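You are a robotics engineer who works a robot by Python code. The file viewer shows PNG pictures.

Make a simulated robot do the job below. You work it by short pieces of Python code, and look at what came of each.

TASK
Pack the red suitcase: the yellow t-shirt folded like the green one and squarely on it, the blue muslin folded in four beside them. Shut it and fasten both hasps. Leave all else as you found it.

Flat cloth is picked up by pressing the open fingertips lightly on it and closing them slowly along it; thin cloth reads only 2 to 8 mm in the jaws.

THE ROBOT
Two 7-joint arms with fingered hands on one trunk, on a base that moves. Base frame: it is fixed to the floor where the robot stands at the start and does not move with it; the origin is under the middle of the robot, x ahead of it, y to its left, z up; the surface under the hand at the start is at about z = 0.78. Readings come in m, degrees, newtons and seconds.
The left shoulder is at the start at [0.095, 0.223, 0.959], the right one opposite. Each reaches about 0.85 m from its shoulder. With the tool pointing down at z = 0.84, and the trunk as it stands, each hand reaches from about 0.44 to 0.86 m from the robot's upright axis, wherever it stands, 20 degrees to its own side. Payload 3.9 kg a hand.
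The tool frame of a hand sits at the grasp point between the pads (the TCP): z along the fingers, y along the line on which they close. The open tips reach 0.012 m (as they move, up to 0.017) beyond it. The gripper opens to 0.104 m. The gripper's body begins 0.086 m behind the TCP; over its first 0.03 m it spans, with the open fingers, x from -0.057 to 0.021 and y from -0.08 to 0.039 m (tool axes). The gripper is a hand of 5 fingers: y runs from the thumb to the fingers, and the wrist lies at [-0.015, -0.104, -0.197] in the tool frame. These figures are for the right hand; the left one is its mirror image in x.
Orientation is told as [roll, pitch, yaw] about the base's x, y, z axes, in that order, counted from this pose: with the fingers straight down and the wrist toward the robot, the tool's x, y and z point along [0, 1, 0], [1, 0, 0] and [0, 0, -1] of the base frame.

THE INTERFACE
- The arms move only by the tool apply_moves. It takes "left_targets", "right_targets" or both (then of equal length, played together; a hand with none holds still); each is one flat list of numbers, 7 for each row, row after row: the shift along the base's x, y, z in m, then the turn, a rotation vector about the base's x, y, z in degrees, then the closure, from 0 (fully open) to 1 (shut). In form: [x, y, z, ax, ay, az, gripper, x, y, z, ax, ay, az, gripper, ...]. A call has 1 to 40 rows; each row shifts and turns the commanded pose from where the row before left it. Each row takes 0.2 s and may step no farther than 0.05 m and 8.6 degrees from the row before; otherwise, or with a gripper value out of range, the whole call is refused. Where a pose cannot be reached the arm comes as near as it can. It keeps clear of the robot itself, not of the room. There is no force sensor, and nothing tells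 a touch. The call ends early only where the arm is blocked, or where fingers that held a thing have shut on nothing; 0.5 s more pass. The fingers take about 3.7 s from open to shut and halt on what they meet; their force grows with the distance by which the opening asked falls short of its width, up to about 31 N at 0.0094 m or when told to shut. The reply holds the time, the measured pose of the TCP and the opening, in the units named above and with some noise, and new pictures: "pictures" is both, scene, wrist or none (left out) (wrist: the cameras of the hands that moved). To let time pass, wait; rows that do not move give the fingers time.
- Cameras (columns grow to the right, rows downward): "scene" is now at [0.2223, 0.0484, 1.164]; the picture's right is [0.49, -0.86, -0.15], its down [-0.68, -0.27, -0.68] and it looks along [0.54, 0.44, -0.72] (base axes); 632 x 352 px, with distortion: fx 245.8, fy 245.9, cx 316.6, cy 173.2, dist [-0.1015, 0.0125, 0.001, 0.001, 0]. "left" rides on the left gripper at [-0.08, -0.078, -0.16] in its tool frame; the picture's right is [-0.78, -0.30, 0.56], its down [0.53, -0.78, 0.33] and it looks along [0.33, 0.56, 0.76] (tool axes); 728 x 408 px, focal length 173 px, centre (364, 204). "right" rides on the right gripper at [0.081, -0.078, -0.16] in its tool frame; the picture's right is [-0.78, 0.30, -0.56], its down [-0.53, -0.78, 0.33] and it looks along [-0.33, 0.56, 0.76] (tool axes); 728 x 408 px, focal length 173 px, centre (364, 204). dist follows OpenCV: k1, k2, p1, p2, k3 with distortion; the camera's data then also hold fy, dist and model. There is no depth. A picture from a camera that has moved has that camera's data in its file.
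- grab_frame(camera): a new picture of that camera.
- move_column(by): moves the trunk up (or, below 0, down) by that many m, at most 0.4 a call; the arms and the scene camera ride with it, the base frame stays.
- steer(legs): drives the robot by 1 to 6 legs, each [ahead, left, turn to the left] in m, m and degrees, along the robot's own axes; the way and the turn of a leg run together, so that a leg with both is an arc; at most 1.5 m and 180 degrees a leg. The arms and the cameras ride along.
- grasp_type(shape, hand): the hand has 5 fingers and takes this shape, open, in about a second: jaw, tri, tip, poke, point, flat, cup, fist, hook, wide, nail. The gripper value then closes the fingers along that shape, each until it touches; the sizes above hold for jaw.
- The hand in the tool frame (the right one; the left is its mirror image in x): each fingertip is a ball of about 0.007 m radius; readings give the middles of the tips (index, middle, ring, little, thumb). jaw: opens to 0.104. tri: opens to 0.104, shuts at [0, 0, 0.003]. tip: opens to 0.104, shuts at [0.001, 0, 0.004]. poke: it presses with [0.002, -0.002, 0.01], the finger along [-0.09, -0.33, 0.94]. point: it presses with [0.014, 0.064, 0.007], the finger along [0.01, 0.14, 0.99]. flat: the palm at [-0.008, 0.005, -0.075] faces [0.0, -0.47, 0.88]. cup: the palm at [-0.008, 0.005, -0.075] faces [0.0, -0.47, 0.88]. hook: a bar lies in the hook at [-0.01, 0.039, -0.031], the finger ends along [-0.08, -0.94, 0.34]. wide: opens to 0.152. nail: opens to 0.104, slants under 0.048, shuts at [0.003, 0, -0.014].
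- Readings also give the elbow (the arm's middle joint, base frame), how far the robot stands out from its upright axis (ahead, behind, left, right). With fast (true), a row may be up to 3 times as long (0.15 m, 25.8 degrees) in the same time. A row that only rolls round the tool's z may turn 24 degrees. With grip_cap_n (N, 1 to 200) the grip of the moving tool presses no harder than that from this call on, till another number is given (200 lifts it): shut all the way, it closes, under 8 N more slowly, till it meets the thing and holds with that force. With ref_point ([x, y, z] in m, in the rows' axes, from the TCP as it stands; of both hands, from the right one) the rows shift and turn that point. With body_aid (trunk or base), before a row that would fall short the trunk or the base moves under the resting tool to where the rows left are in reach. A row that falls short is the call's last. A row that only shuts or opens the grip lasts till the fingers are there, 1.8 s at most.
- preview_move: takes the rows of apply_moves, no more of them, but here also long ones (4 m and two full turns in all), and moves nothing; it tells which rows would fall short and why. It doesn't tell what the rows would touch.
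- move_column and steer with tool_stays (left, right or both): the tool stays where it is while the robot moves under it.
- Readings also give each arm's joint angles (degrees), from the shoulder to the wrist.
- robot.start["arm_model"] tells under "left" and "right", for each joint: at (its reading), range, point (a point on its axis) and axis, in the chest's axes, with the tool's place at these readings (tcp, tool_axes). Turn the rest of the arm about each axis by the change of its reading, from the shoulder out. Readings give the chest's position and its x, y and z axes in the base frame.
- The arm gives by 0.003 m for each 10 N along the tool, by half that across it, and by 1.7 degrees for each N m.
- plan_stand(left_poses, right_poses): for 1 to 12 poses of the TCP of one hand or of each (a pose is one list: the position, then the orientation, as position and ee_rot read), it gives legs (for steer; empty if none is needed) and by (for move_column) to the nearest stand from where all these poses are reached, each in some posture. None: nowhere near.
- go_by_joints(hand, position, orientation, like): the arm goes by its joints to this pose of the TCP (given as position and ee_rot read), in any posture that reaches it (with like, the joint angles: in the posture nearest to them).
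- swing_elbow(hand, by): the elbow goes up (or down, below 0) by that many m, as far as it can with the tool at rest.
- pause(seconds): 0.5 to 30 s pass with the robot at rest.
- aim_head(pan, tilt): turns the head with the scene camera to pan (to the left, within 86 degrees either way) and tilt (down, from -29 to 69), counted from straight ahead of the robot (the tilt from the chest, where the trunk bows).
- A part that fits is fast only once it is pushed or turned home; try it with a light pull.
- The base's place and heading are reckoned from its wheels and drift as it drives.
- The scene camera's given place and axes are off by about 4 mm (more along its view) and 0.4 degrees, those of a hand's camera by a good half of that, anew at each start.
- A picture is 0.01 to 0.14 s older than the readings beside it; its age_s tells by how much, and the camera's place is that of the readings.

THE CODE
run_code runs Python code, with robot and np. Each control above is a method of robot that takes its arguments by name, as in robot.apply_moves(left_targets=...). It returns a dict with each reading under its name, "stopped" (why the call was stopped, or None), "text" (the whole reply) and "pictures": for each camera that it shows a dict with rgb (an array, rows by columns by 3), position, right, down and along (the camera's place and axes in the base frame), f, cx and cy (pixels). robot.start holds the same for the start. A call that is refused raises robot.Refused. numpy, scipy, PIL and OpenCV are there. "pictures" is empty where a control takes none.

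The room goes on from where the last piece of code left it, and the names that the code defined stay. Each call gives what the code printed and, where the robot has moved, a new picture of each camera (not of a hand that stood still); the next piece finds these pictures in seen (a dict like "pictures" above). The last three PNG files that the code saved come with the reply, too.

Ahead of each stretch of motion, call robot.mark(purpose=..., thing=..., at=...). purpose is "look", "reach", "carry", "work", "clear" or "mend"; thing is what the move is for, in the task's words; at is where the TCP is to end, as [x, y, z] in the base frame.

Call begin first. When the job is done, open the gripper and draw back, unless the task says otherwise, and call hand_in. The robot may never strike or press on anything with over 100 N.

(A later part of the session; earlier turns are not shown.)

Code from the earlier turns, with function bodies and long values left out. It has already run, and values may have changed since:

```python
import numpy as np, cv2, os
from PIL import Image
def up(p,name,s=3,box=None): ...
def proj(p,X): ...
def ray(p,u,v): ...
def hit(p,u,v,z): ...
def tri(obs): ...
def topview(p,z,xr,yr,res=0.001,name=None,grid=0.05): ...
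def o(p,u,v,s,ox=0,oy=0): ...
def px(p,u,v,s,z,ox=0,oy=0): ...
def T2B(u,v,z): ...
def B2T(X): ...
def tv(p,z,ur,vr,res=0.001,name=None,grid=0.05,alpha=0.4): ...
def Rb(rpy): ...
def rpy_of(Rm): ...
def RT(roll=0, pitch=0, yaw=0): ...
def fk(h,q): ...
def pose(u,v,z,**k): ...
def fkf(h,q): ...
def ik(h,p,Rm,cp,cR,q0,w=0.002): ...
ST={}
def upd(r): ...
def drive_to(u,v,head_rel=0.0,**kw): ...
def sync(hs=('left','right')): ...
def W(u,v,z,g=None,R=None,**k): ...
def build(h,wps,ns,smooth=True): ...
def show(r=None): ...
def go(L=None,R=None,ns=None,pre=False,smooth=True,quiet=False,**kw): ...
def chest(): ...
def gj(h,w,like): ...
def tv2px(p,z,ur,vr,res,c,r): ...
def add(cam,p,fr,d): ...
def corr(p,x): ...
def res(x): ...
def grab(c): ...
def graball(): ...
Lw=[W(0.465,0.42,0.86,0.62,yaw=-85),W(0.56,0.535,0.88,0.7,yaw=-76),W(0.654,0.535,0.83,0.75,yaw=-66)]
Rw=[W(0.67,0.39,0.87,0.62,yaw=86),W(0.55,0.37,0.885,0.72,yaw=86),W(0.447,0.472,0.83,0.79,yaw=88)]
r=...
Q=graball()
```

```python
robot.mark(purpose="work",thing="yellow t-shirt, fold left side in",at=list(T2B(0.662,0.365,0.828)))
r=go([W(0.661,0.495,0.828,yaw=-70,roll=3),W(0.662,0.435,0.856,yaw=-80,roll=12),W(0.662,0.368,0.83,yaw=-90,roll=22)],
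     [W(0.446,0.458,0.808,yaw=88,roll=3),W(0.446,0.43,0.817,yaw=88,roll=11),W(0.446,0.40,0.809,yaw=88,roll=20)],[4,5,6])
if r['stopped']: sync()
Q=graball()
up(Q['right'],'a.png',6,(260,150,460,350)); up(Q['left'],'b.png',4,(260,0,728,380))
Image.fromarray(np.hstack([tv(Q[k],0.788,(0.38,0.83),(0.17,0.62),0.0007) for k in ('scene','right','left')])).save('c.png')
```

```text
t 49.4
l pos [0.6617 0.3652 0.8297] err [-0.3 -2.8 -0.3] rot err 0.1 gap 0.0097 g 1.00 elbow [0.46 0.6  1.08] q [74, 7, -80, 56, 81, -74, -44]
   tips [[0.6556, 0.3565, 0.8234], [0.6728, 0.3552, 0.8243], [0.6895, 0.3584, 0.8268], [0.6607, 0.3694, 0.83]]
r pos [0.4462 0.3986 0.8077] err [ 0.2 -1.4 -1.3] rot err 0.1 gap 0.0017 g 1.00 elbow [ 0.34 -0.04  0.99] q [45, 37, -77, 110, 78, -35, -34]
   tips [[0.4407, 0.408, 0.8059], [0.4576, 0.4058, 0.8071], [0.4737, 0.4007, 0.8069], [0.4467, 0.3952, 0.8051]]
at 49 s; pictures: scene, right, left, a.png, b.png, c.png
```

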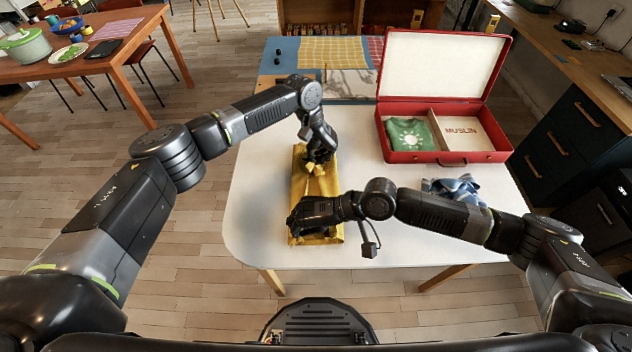

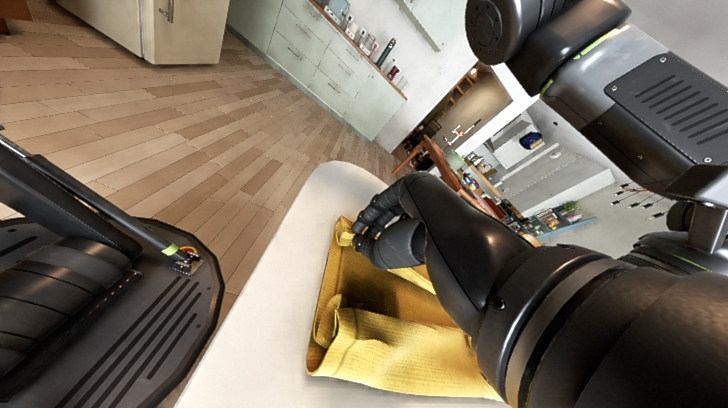

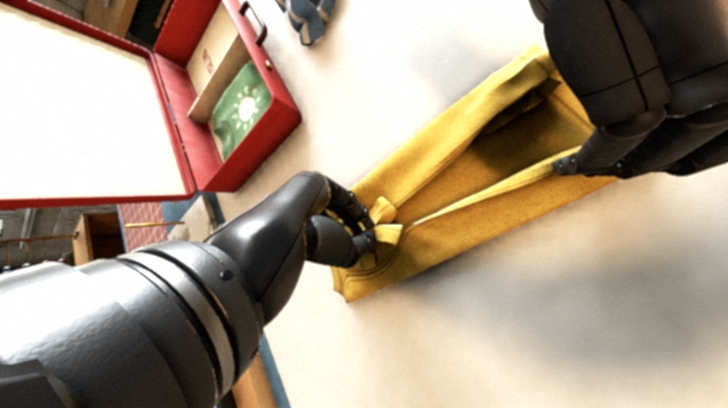

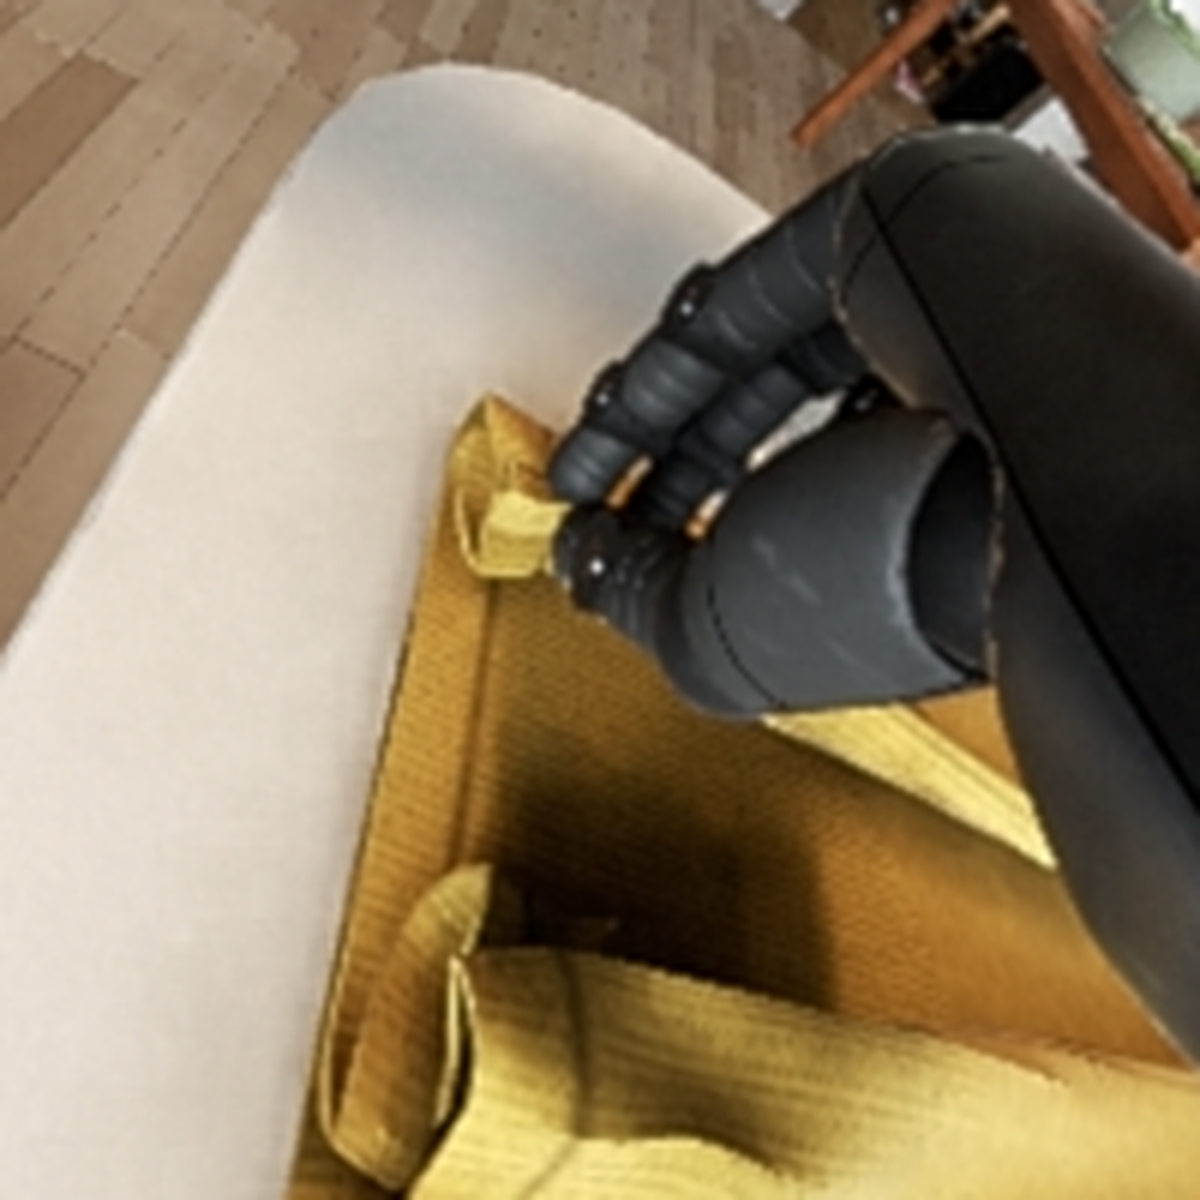

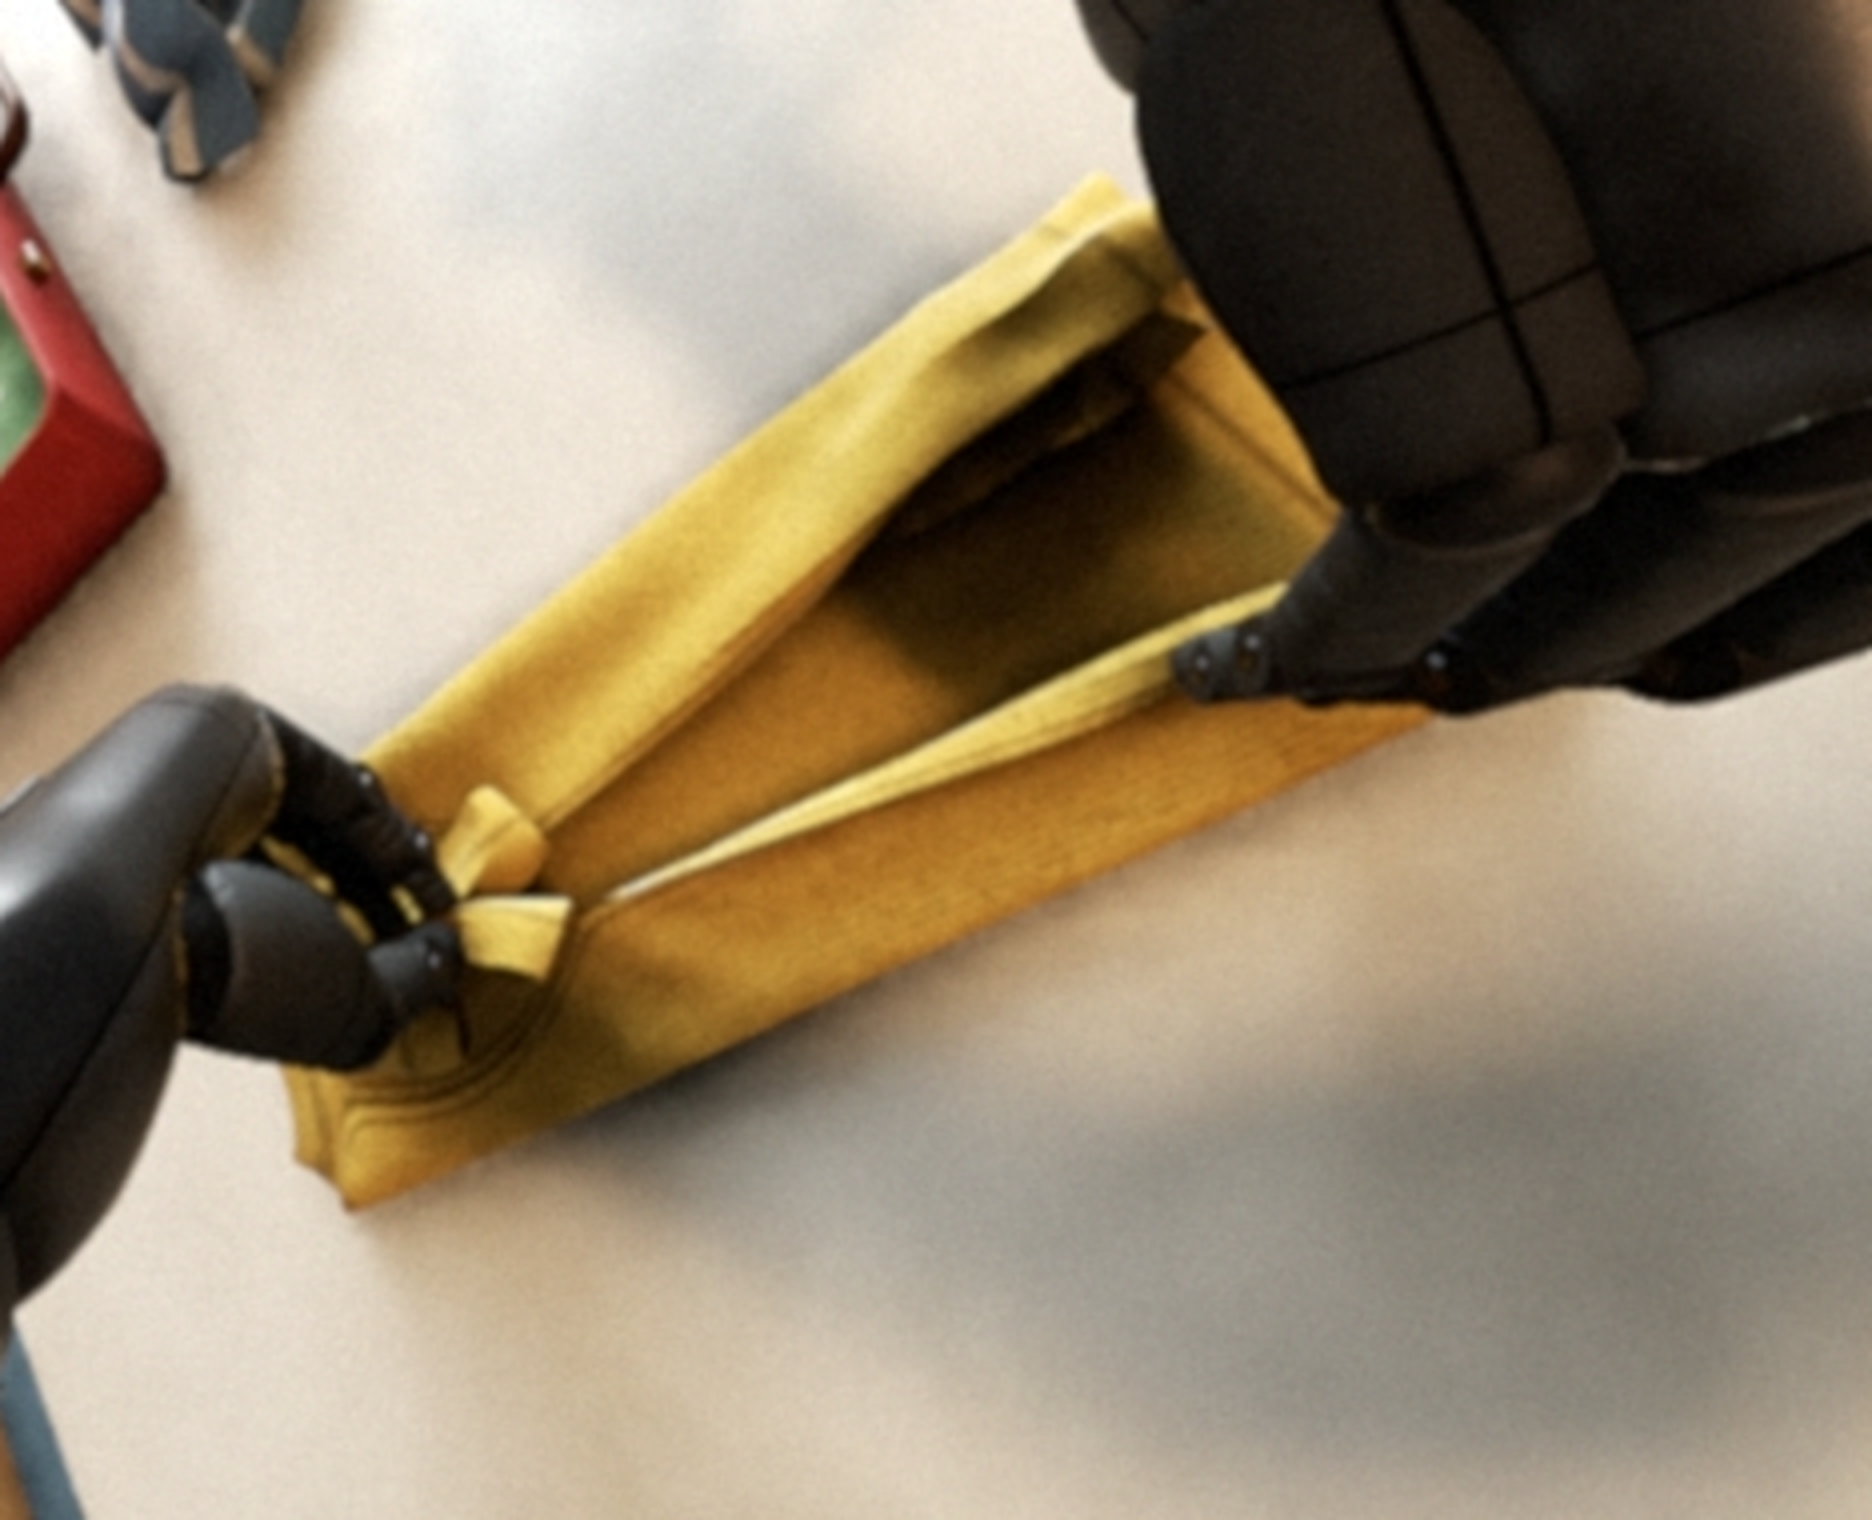

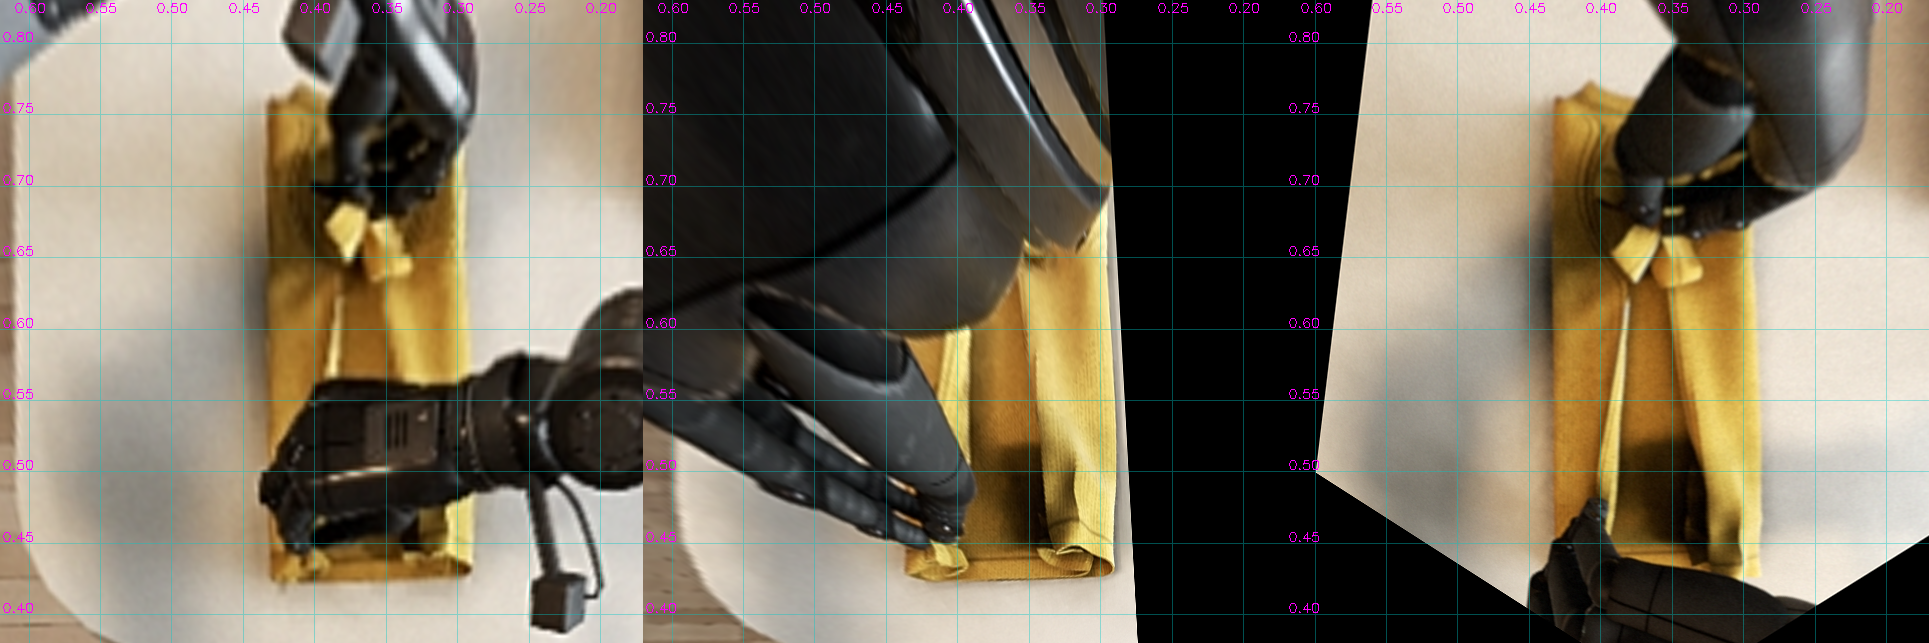

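```python
robot.mark(purpose="work",thing="yellow t-shirt, lay the left side flat",at=list(T2B(0.662,0.32,0.82)))
r=go([W(0.662,0.365,0.822,1.0,yaw=-90,roll=22),W(0.662,0.358,0.822,0.8,yaw=-90,roll=14),W(0.662,0.325,0.82,0.78,yaw=-88,roll=4),W(0.65,0.335,0.87,0.74,yaw=-84,roll=0)],
     [W(0.446,0.398,0.805,1.0,yaw=88,roll=18),W(0.446,0.391,0.805,0.82,yaw=88,roll=8),W(0.446,0.368,0.804,0.82,yaw=88,roll=-4),W(0.445,0.335,0.86,0.74,yaw=80,roll=0)],[2,5,5,4])
if r['stopped']: sync()
Q=graball()
up(Q['right'],'a.png',5,(240,130,500,408)); up(Q['left'],'b.png',4,(260,0,728,380))
Image.fromarray(np.hstack([tv(Q[k],0.788,(0.38,0.83),(0.22,0.52),0.0005) for k in ('scene','right','left')])).save('c.png')
```

```text
t 53.0
l pos [0.6492 0.3326 0.8695] err [-0.8 -2.4 -0.5] rot err 0.1 gap 0.0257 g 0.74 elbow [0.44 0.66 1.06] q [68, 17, -71, 71, 87, -63, -39]
   tips [[0.645, 0.3125, 0.8658], [0.6628, 0.3145, 0.8655], [0.679, 0.3142, 0.8697], [0.6469, 0.3536, 0.8666]]
r pos [0.4446 0.3337 0.8591] err [-0.4 -1.3 -0.9] rot err 0.1 gap 0.0267 g 0.74 elbow [ 0.36 -0.06  1.03] q [55, 40, -75, 124, 63, -60, -3]
   tips [[0.442, 0.3551, 0.8551], [0.4584, 0.354, 0.8552], [0.4754, 0.3503, 0.8589], [0.4421, 0.3142, 0.8563]]
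at 53 s; pictures: scene, right, left, a.png, b.png, c.png
```

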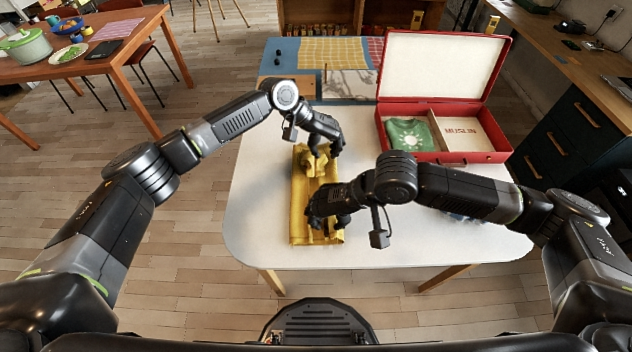

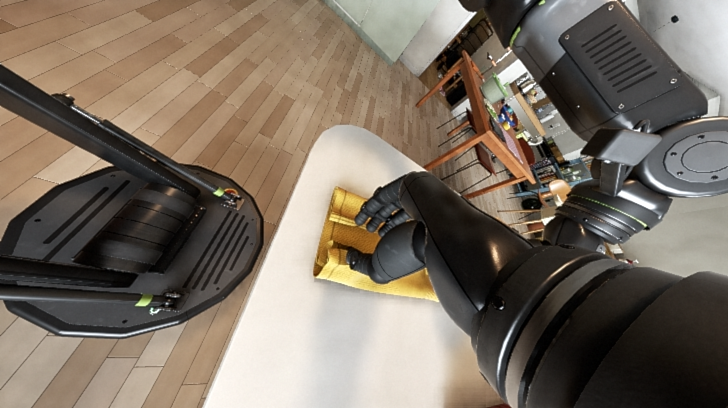

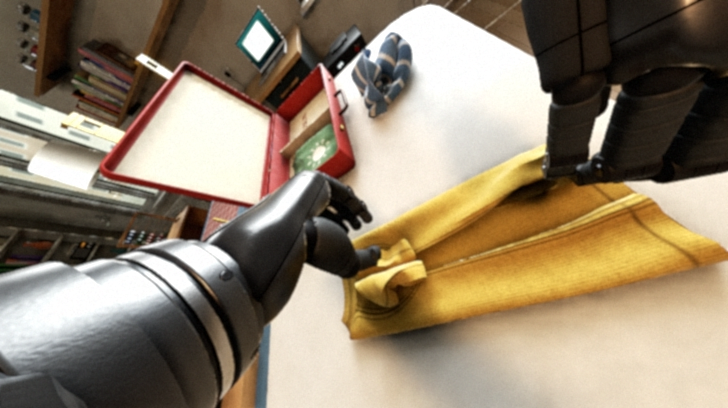

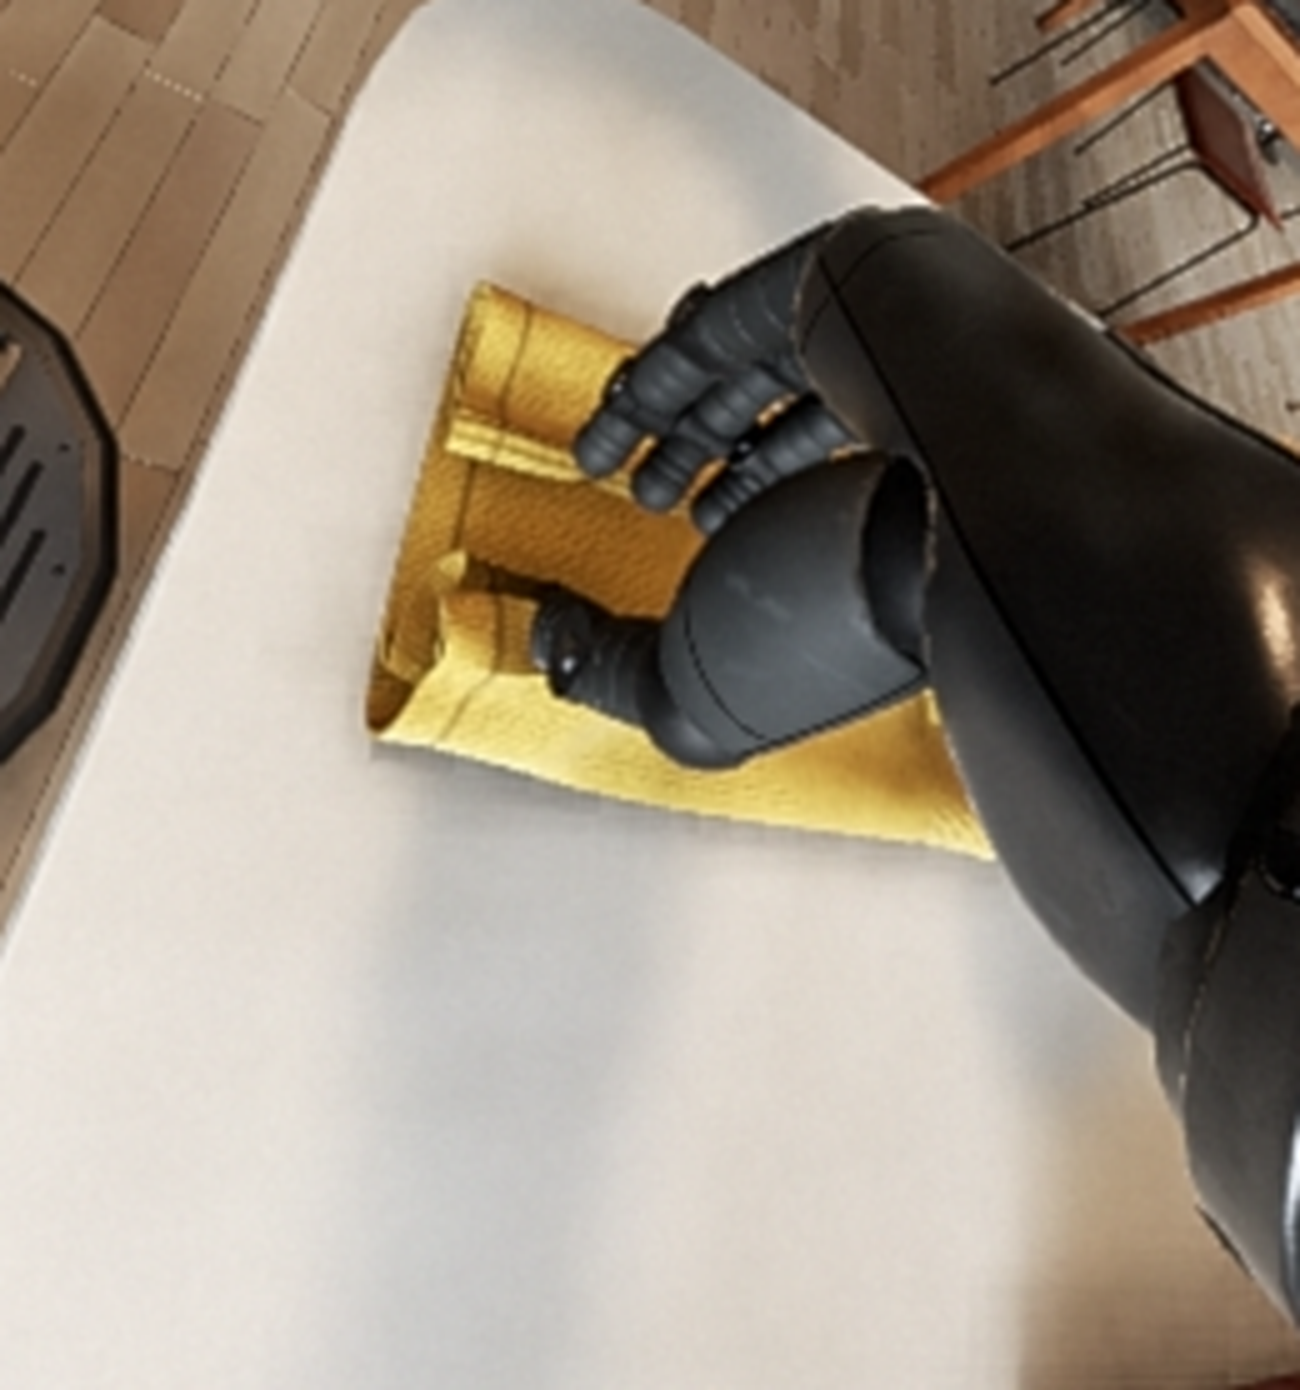

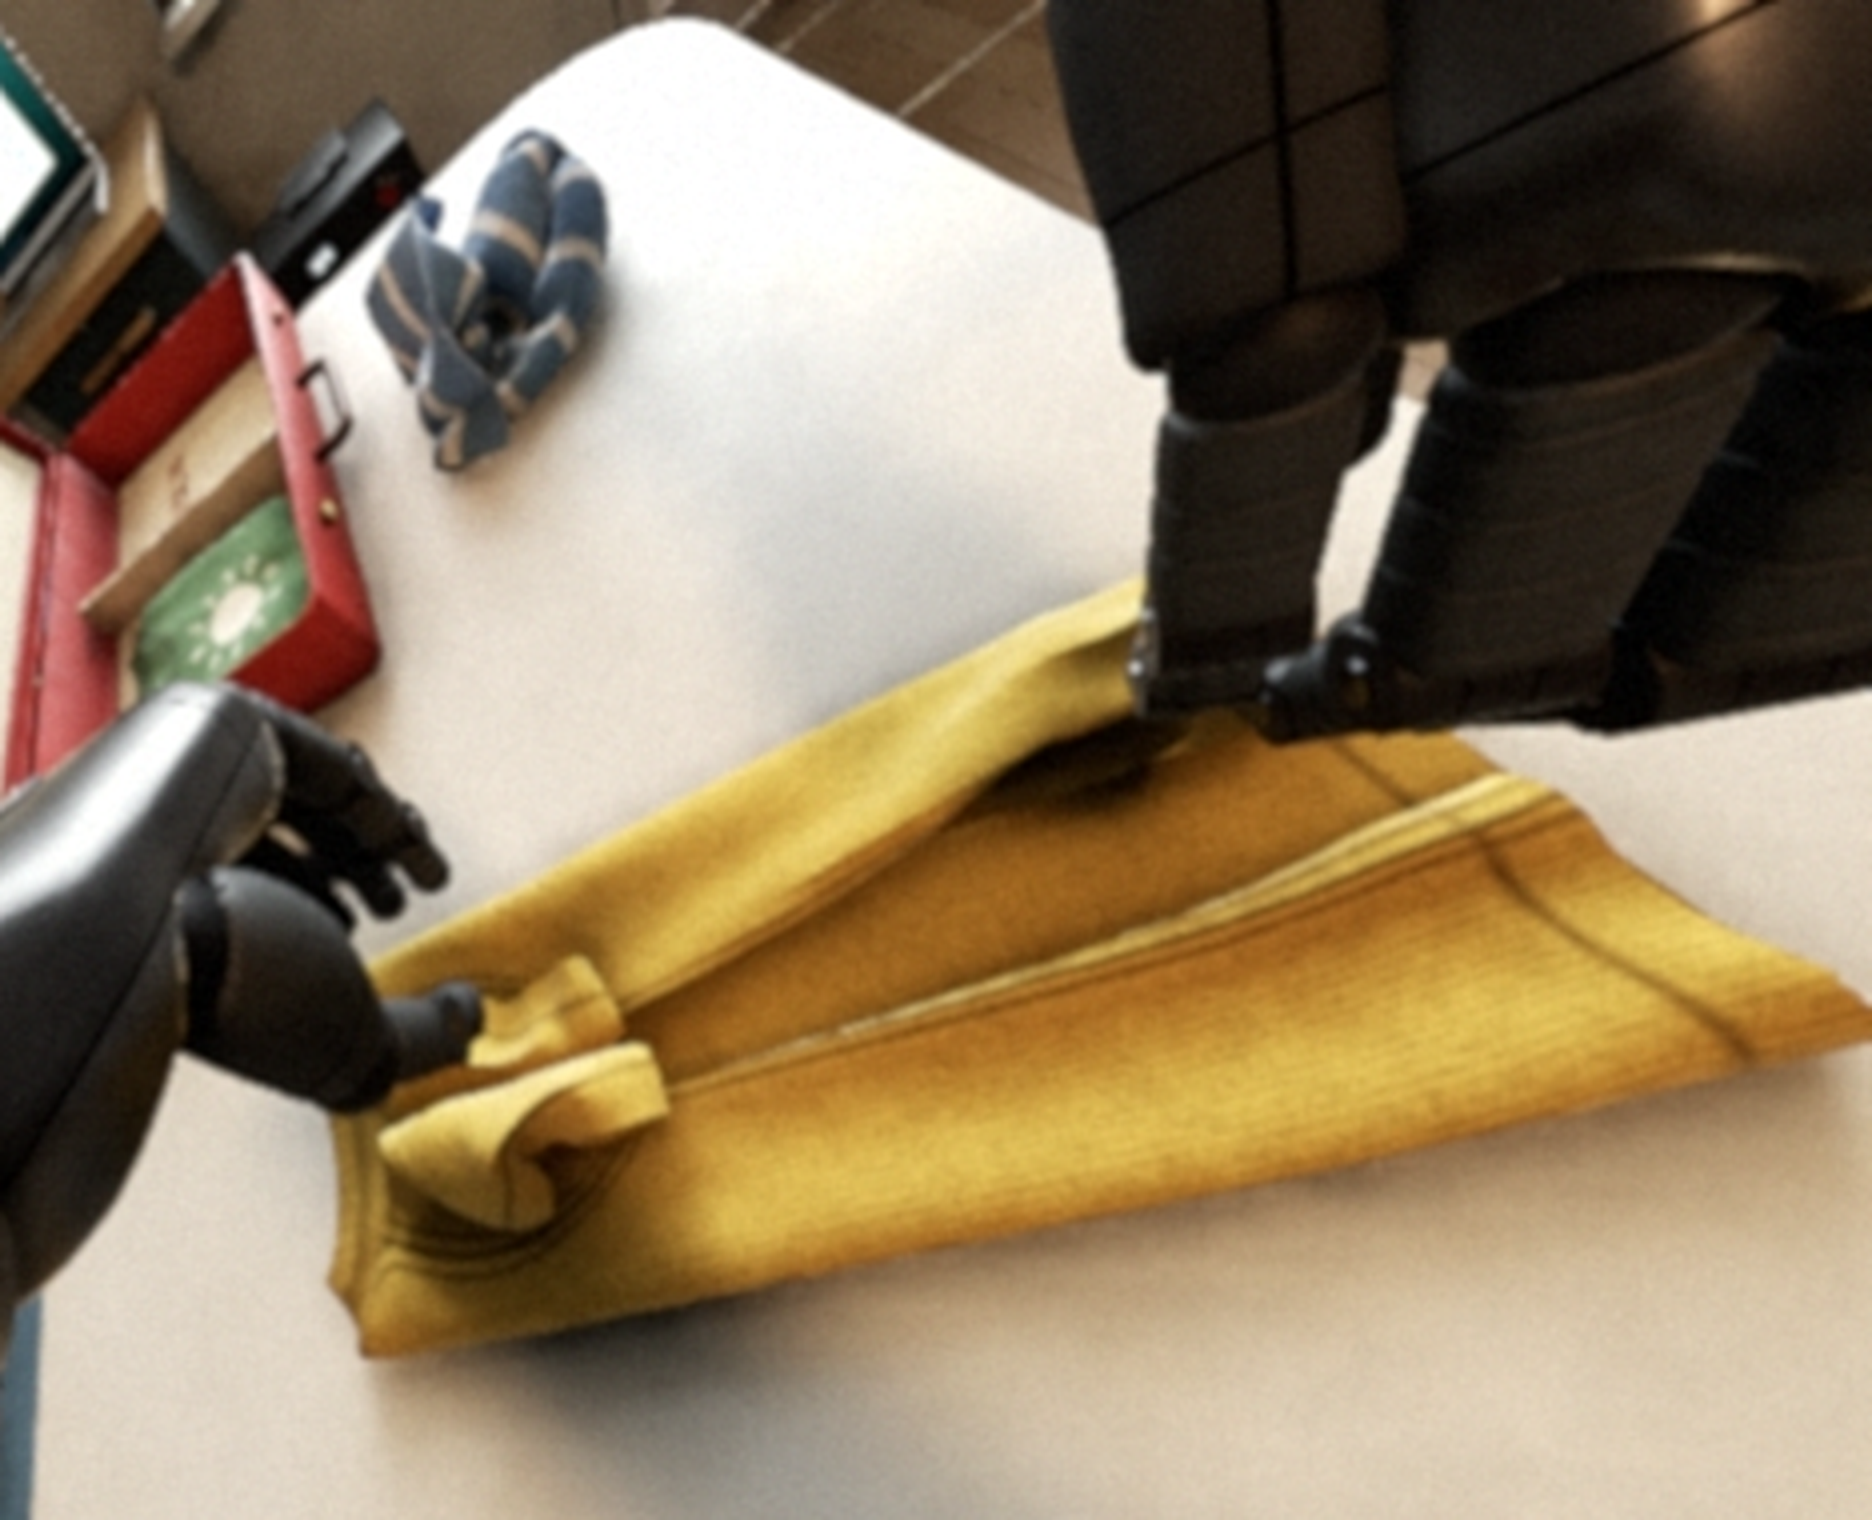

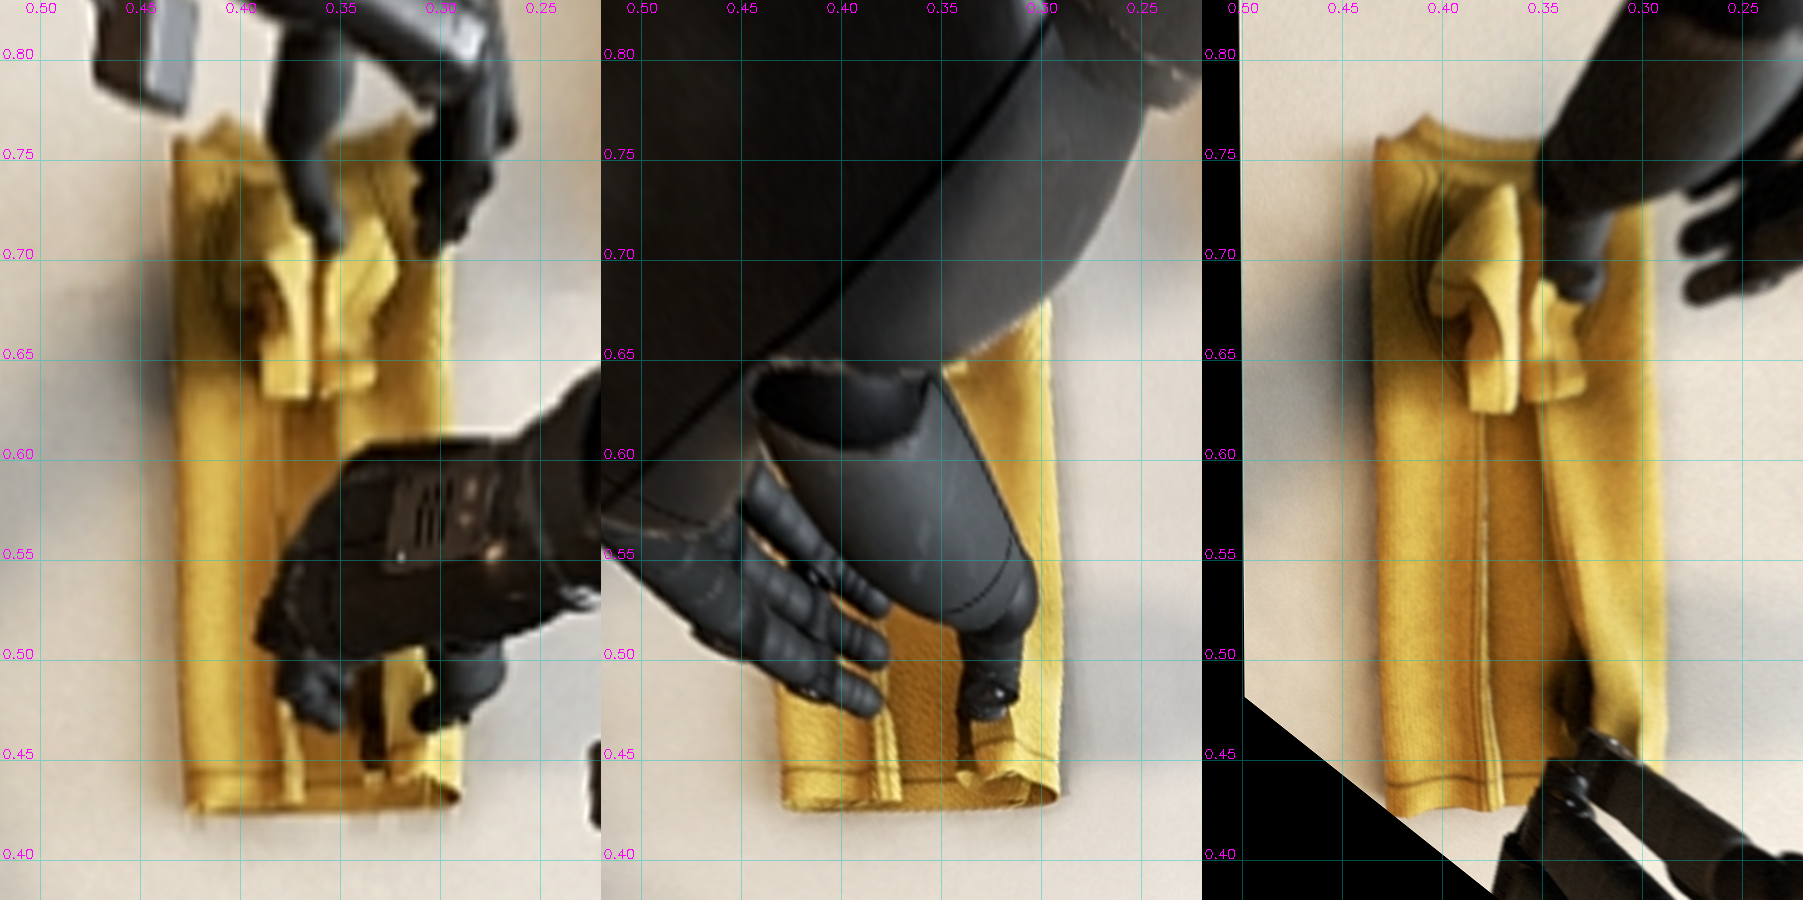

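```python
robot.mark(purpose="work",thing="yellow t-shirt, smooth the sleeve and hem flap",at=list(T2B(0.665,0.315,0.812)))
Lw=[W(0.662,0.415,0.855,0.9,yaw=-88),W(0.665,0.422,0.807,0.9,yaw=-90),W(0.665,0.385,0.807,yaw=-90),W(0.665,0.345,0.814,yaw=-90),W(0.665,0.315,0.812,yaw=-90),W(0.65,0.325,0.865,0.8,yaw=-84)]
Rw=[W(0.447,0.30,0.84,0.9,yaw=86),W(0.447,0.298,0.803,0.9,yaw=88),W(0.447,0.318,0.801,yaw=88),W(0.447,0.338,0.801,yaw=88),W(0.447,0.352,0.802,yaw=88),W(0.44,0.33,0.855,0.8,yaw=75)]
r=go(Lw,Rw,[4,4,3,3,3,4])
Q=graball()
up(Q['right'],'a.png',5,(240,130,500,408)); up(Q['left'],'b.png',4,(260,0,728,380))
Image.fromarray(np.hstack([tv(Q[k],0.788,(0.38,0.83),(0.22,0.52),0.0005) for k in ('scene','right','left')])).save('c.png')
```

```text
t 57.8
l pos [0.6489 0.3224 0.8644] err [-1.1 -2.6 -0.6] rot err 0.2 gap 0.0211 g 0.80 elbow [0.44 0.65 1.06] q [68, 15, -71, 70, 86, -62, -39]
   tips [[0.6449, 0.3049, 0.8608], [0.6621, 0.3057, 0.8603], [0.6786, 0.3075, 0.8642], [0.647, 0.34, 0.8613]]
r pos [0.4394 0.329  0.8544] err [-0.6 -1.  -0.6] rot err 0.2 gap 0.0192 g 0.80 elbow [ 0.35 -0.07  1.02] q [52, 42, -74, 126, 57, -60, 4]
   tips [[0.438, 0.3465, 0.8507], [0.4542, 0.3423, 0.8506], [0.4698, 0.34, 0.8535], [0.4349, 0.3121, 0.8513]]
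at 58 s; pictures: scene, right, left, a.png, b.png, c.png
```

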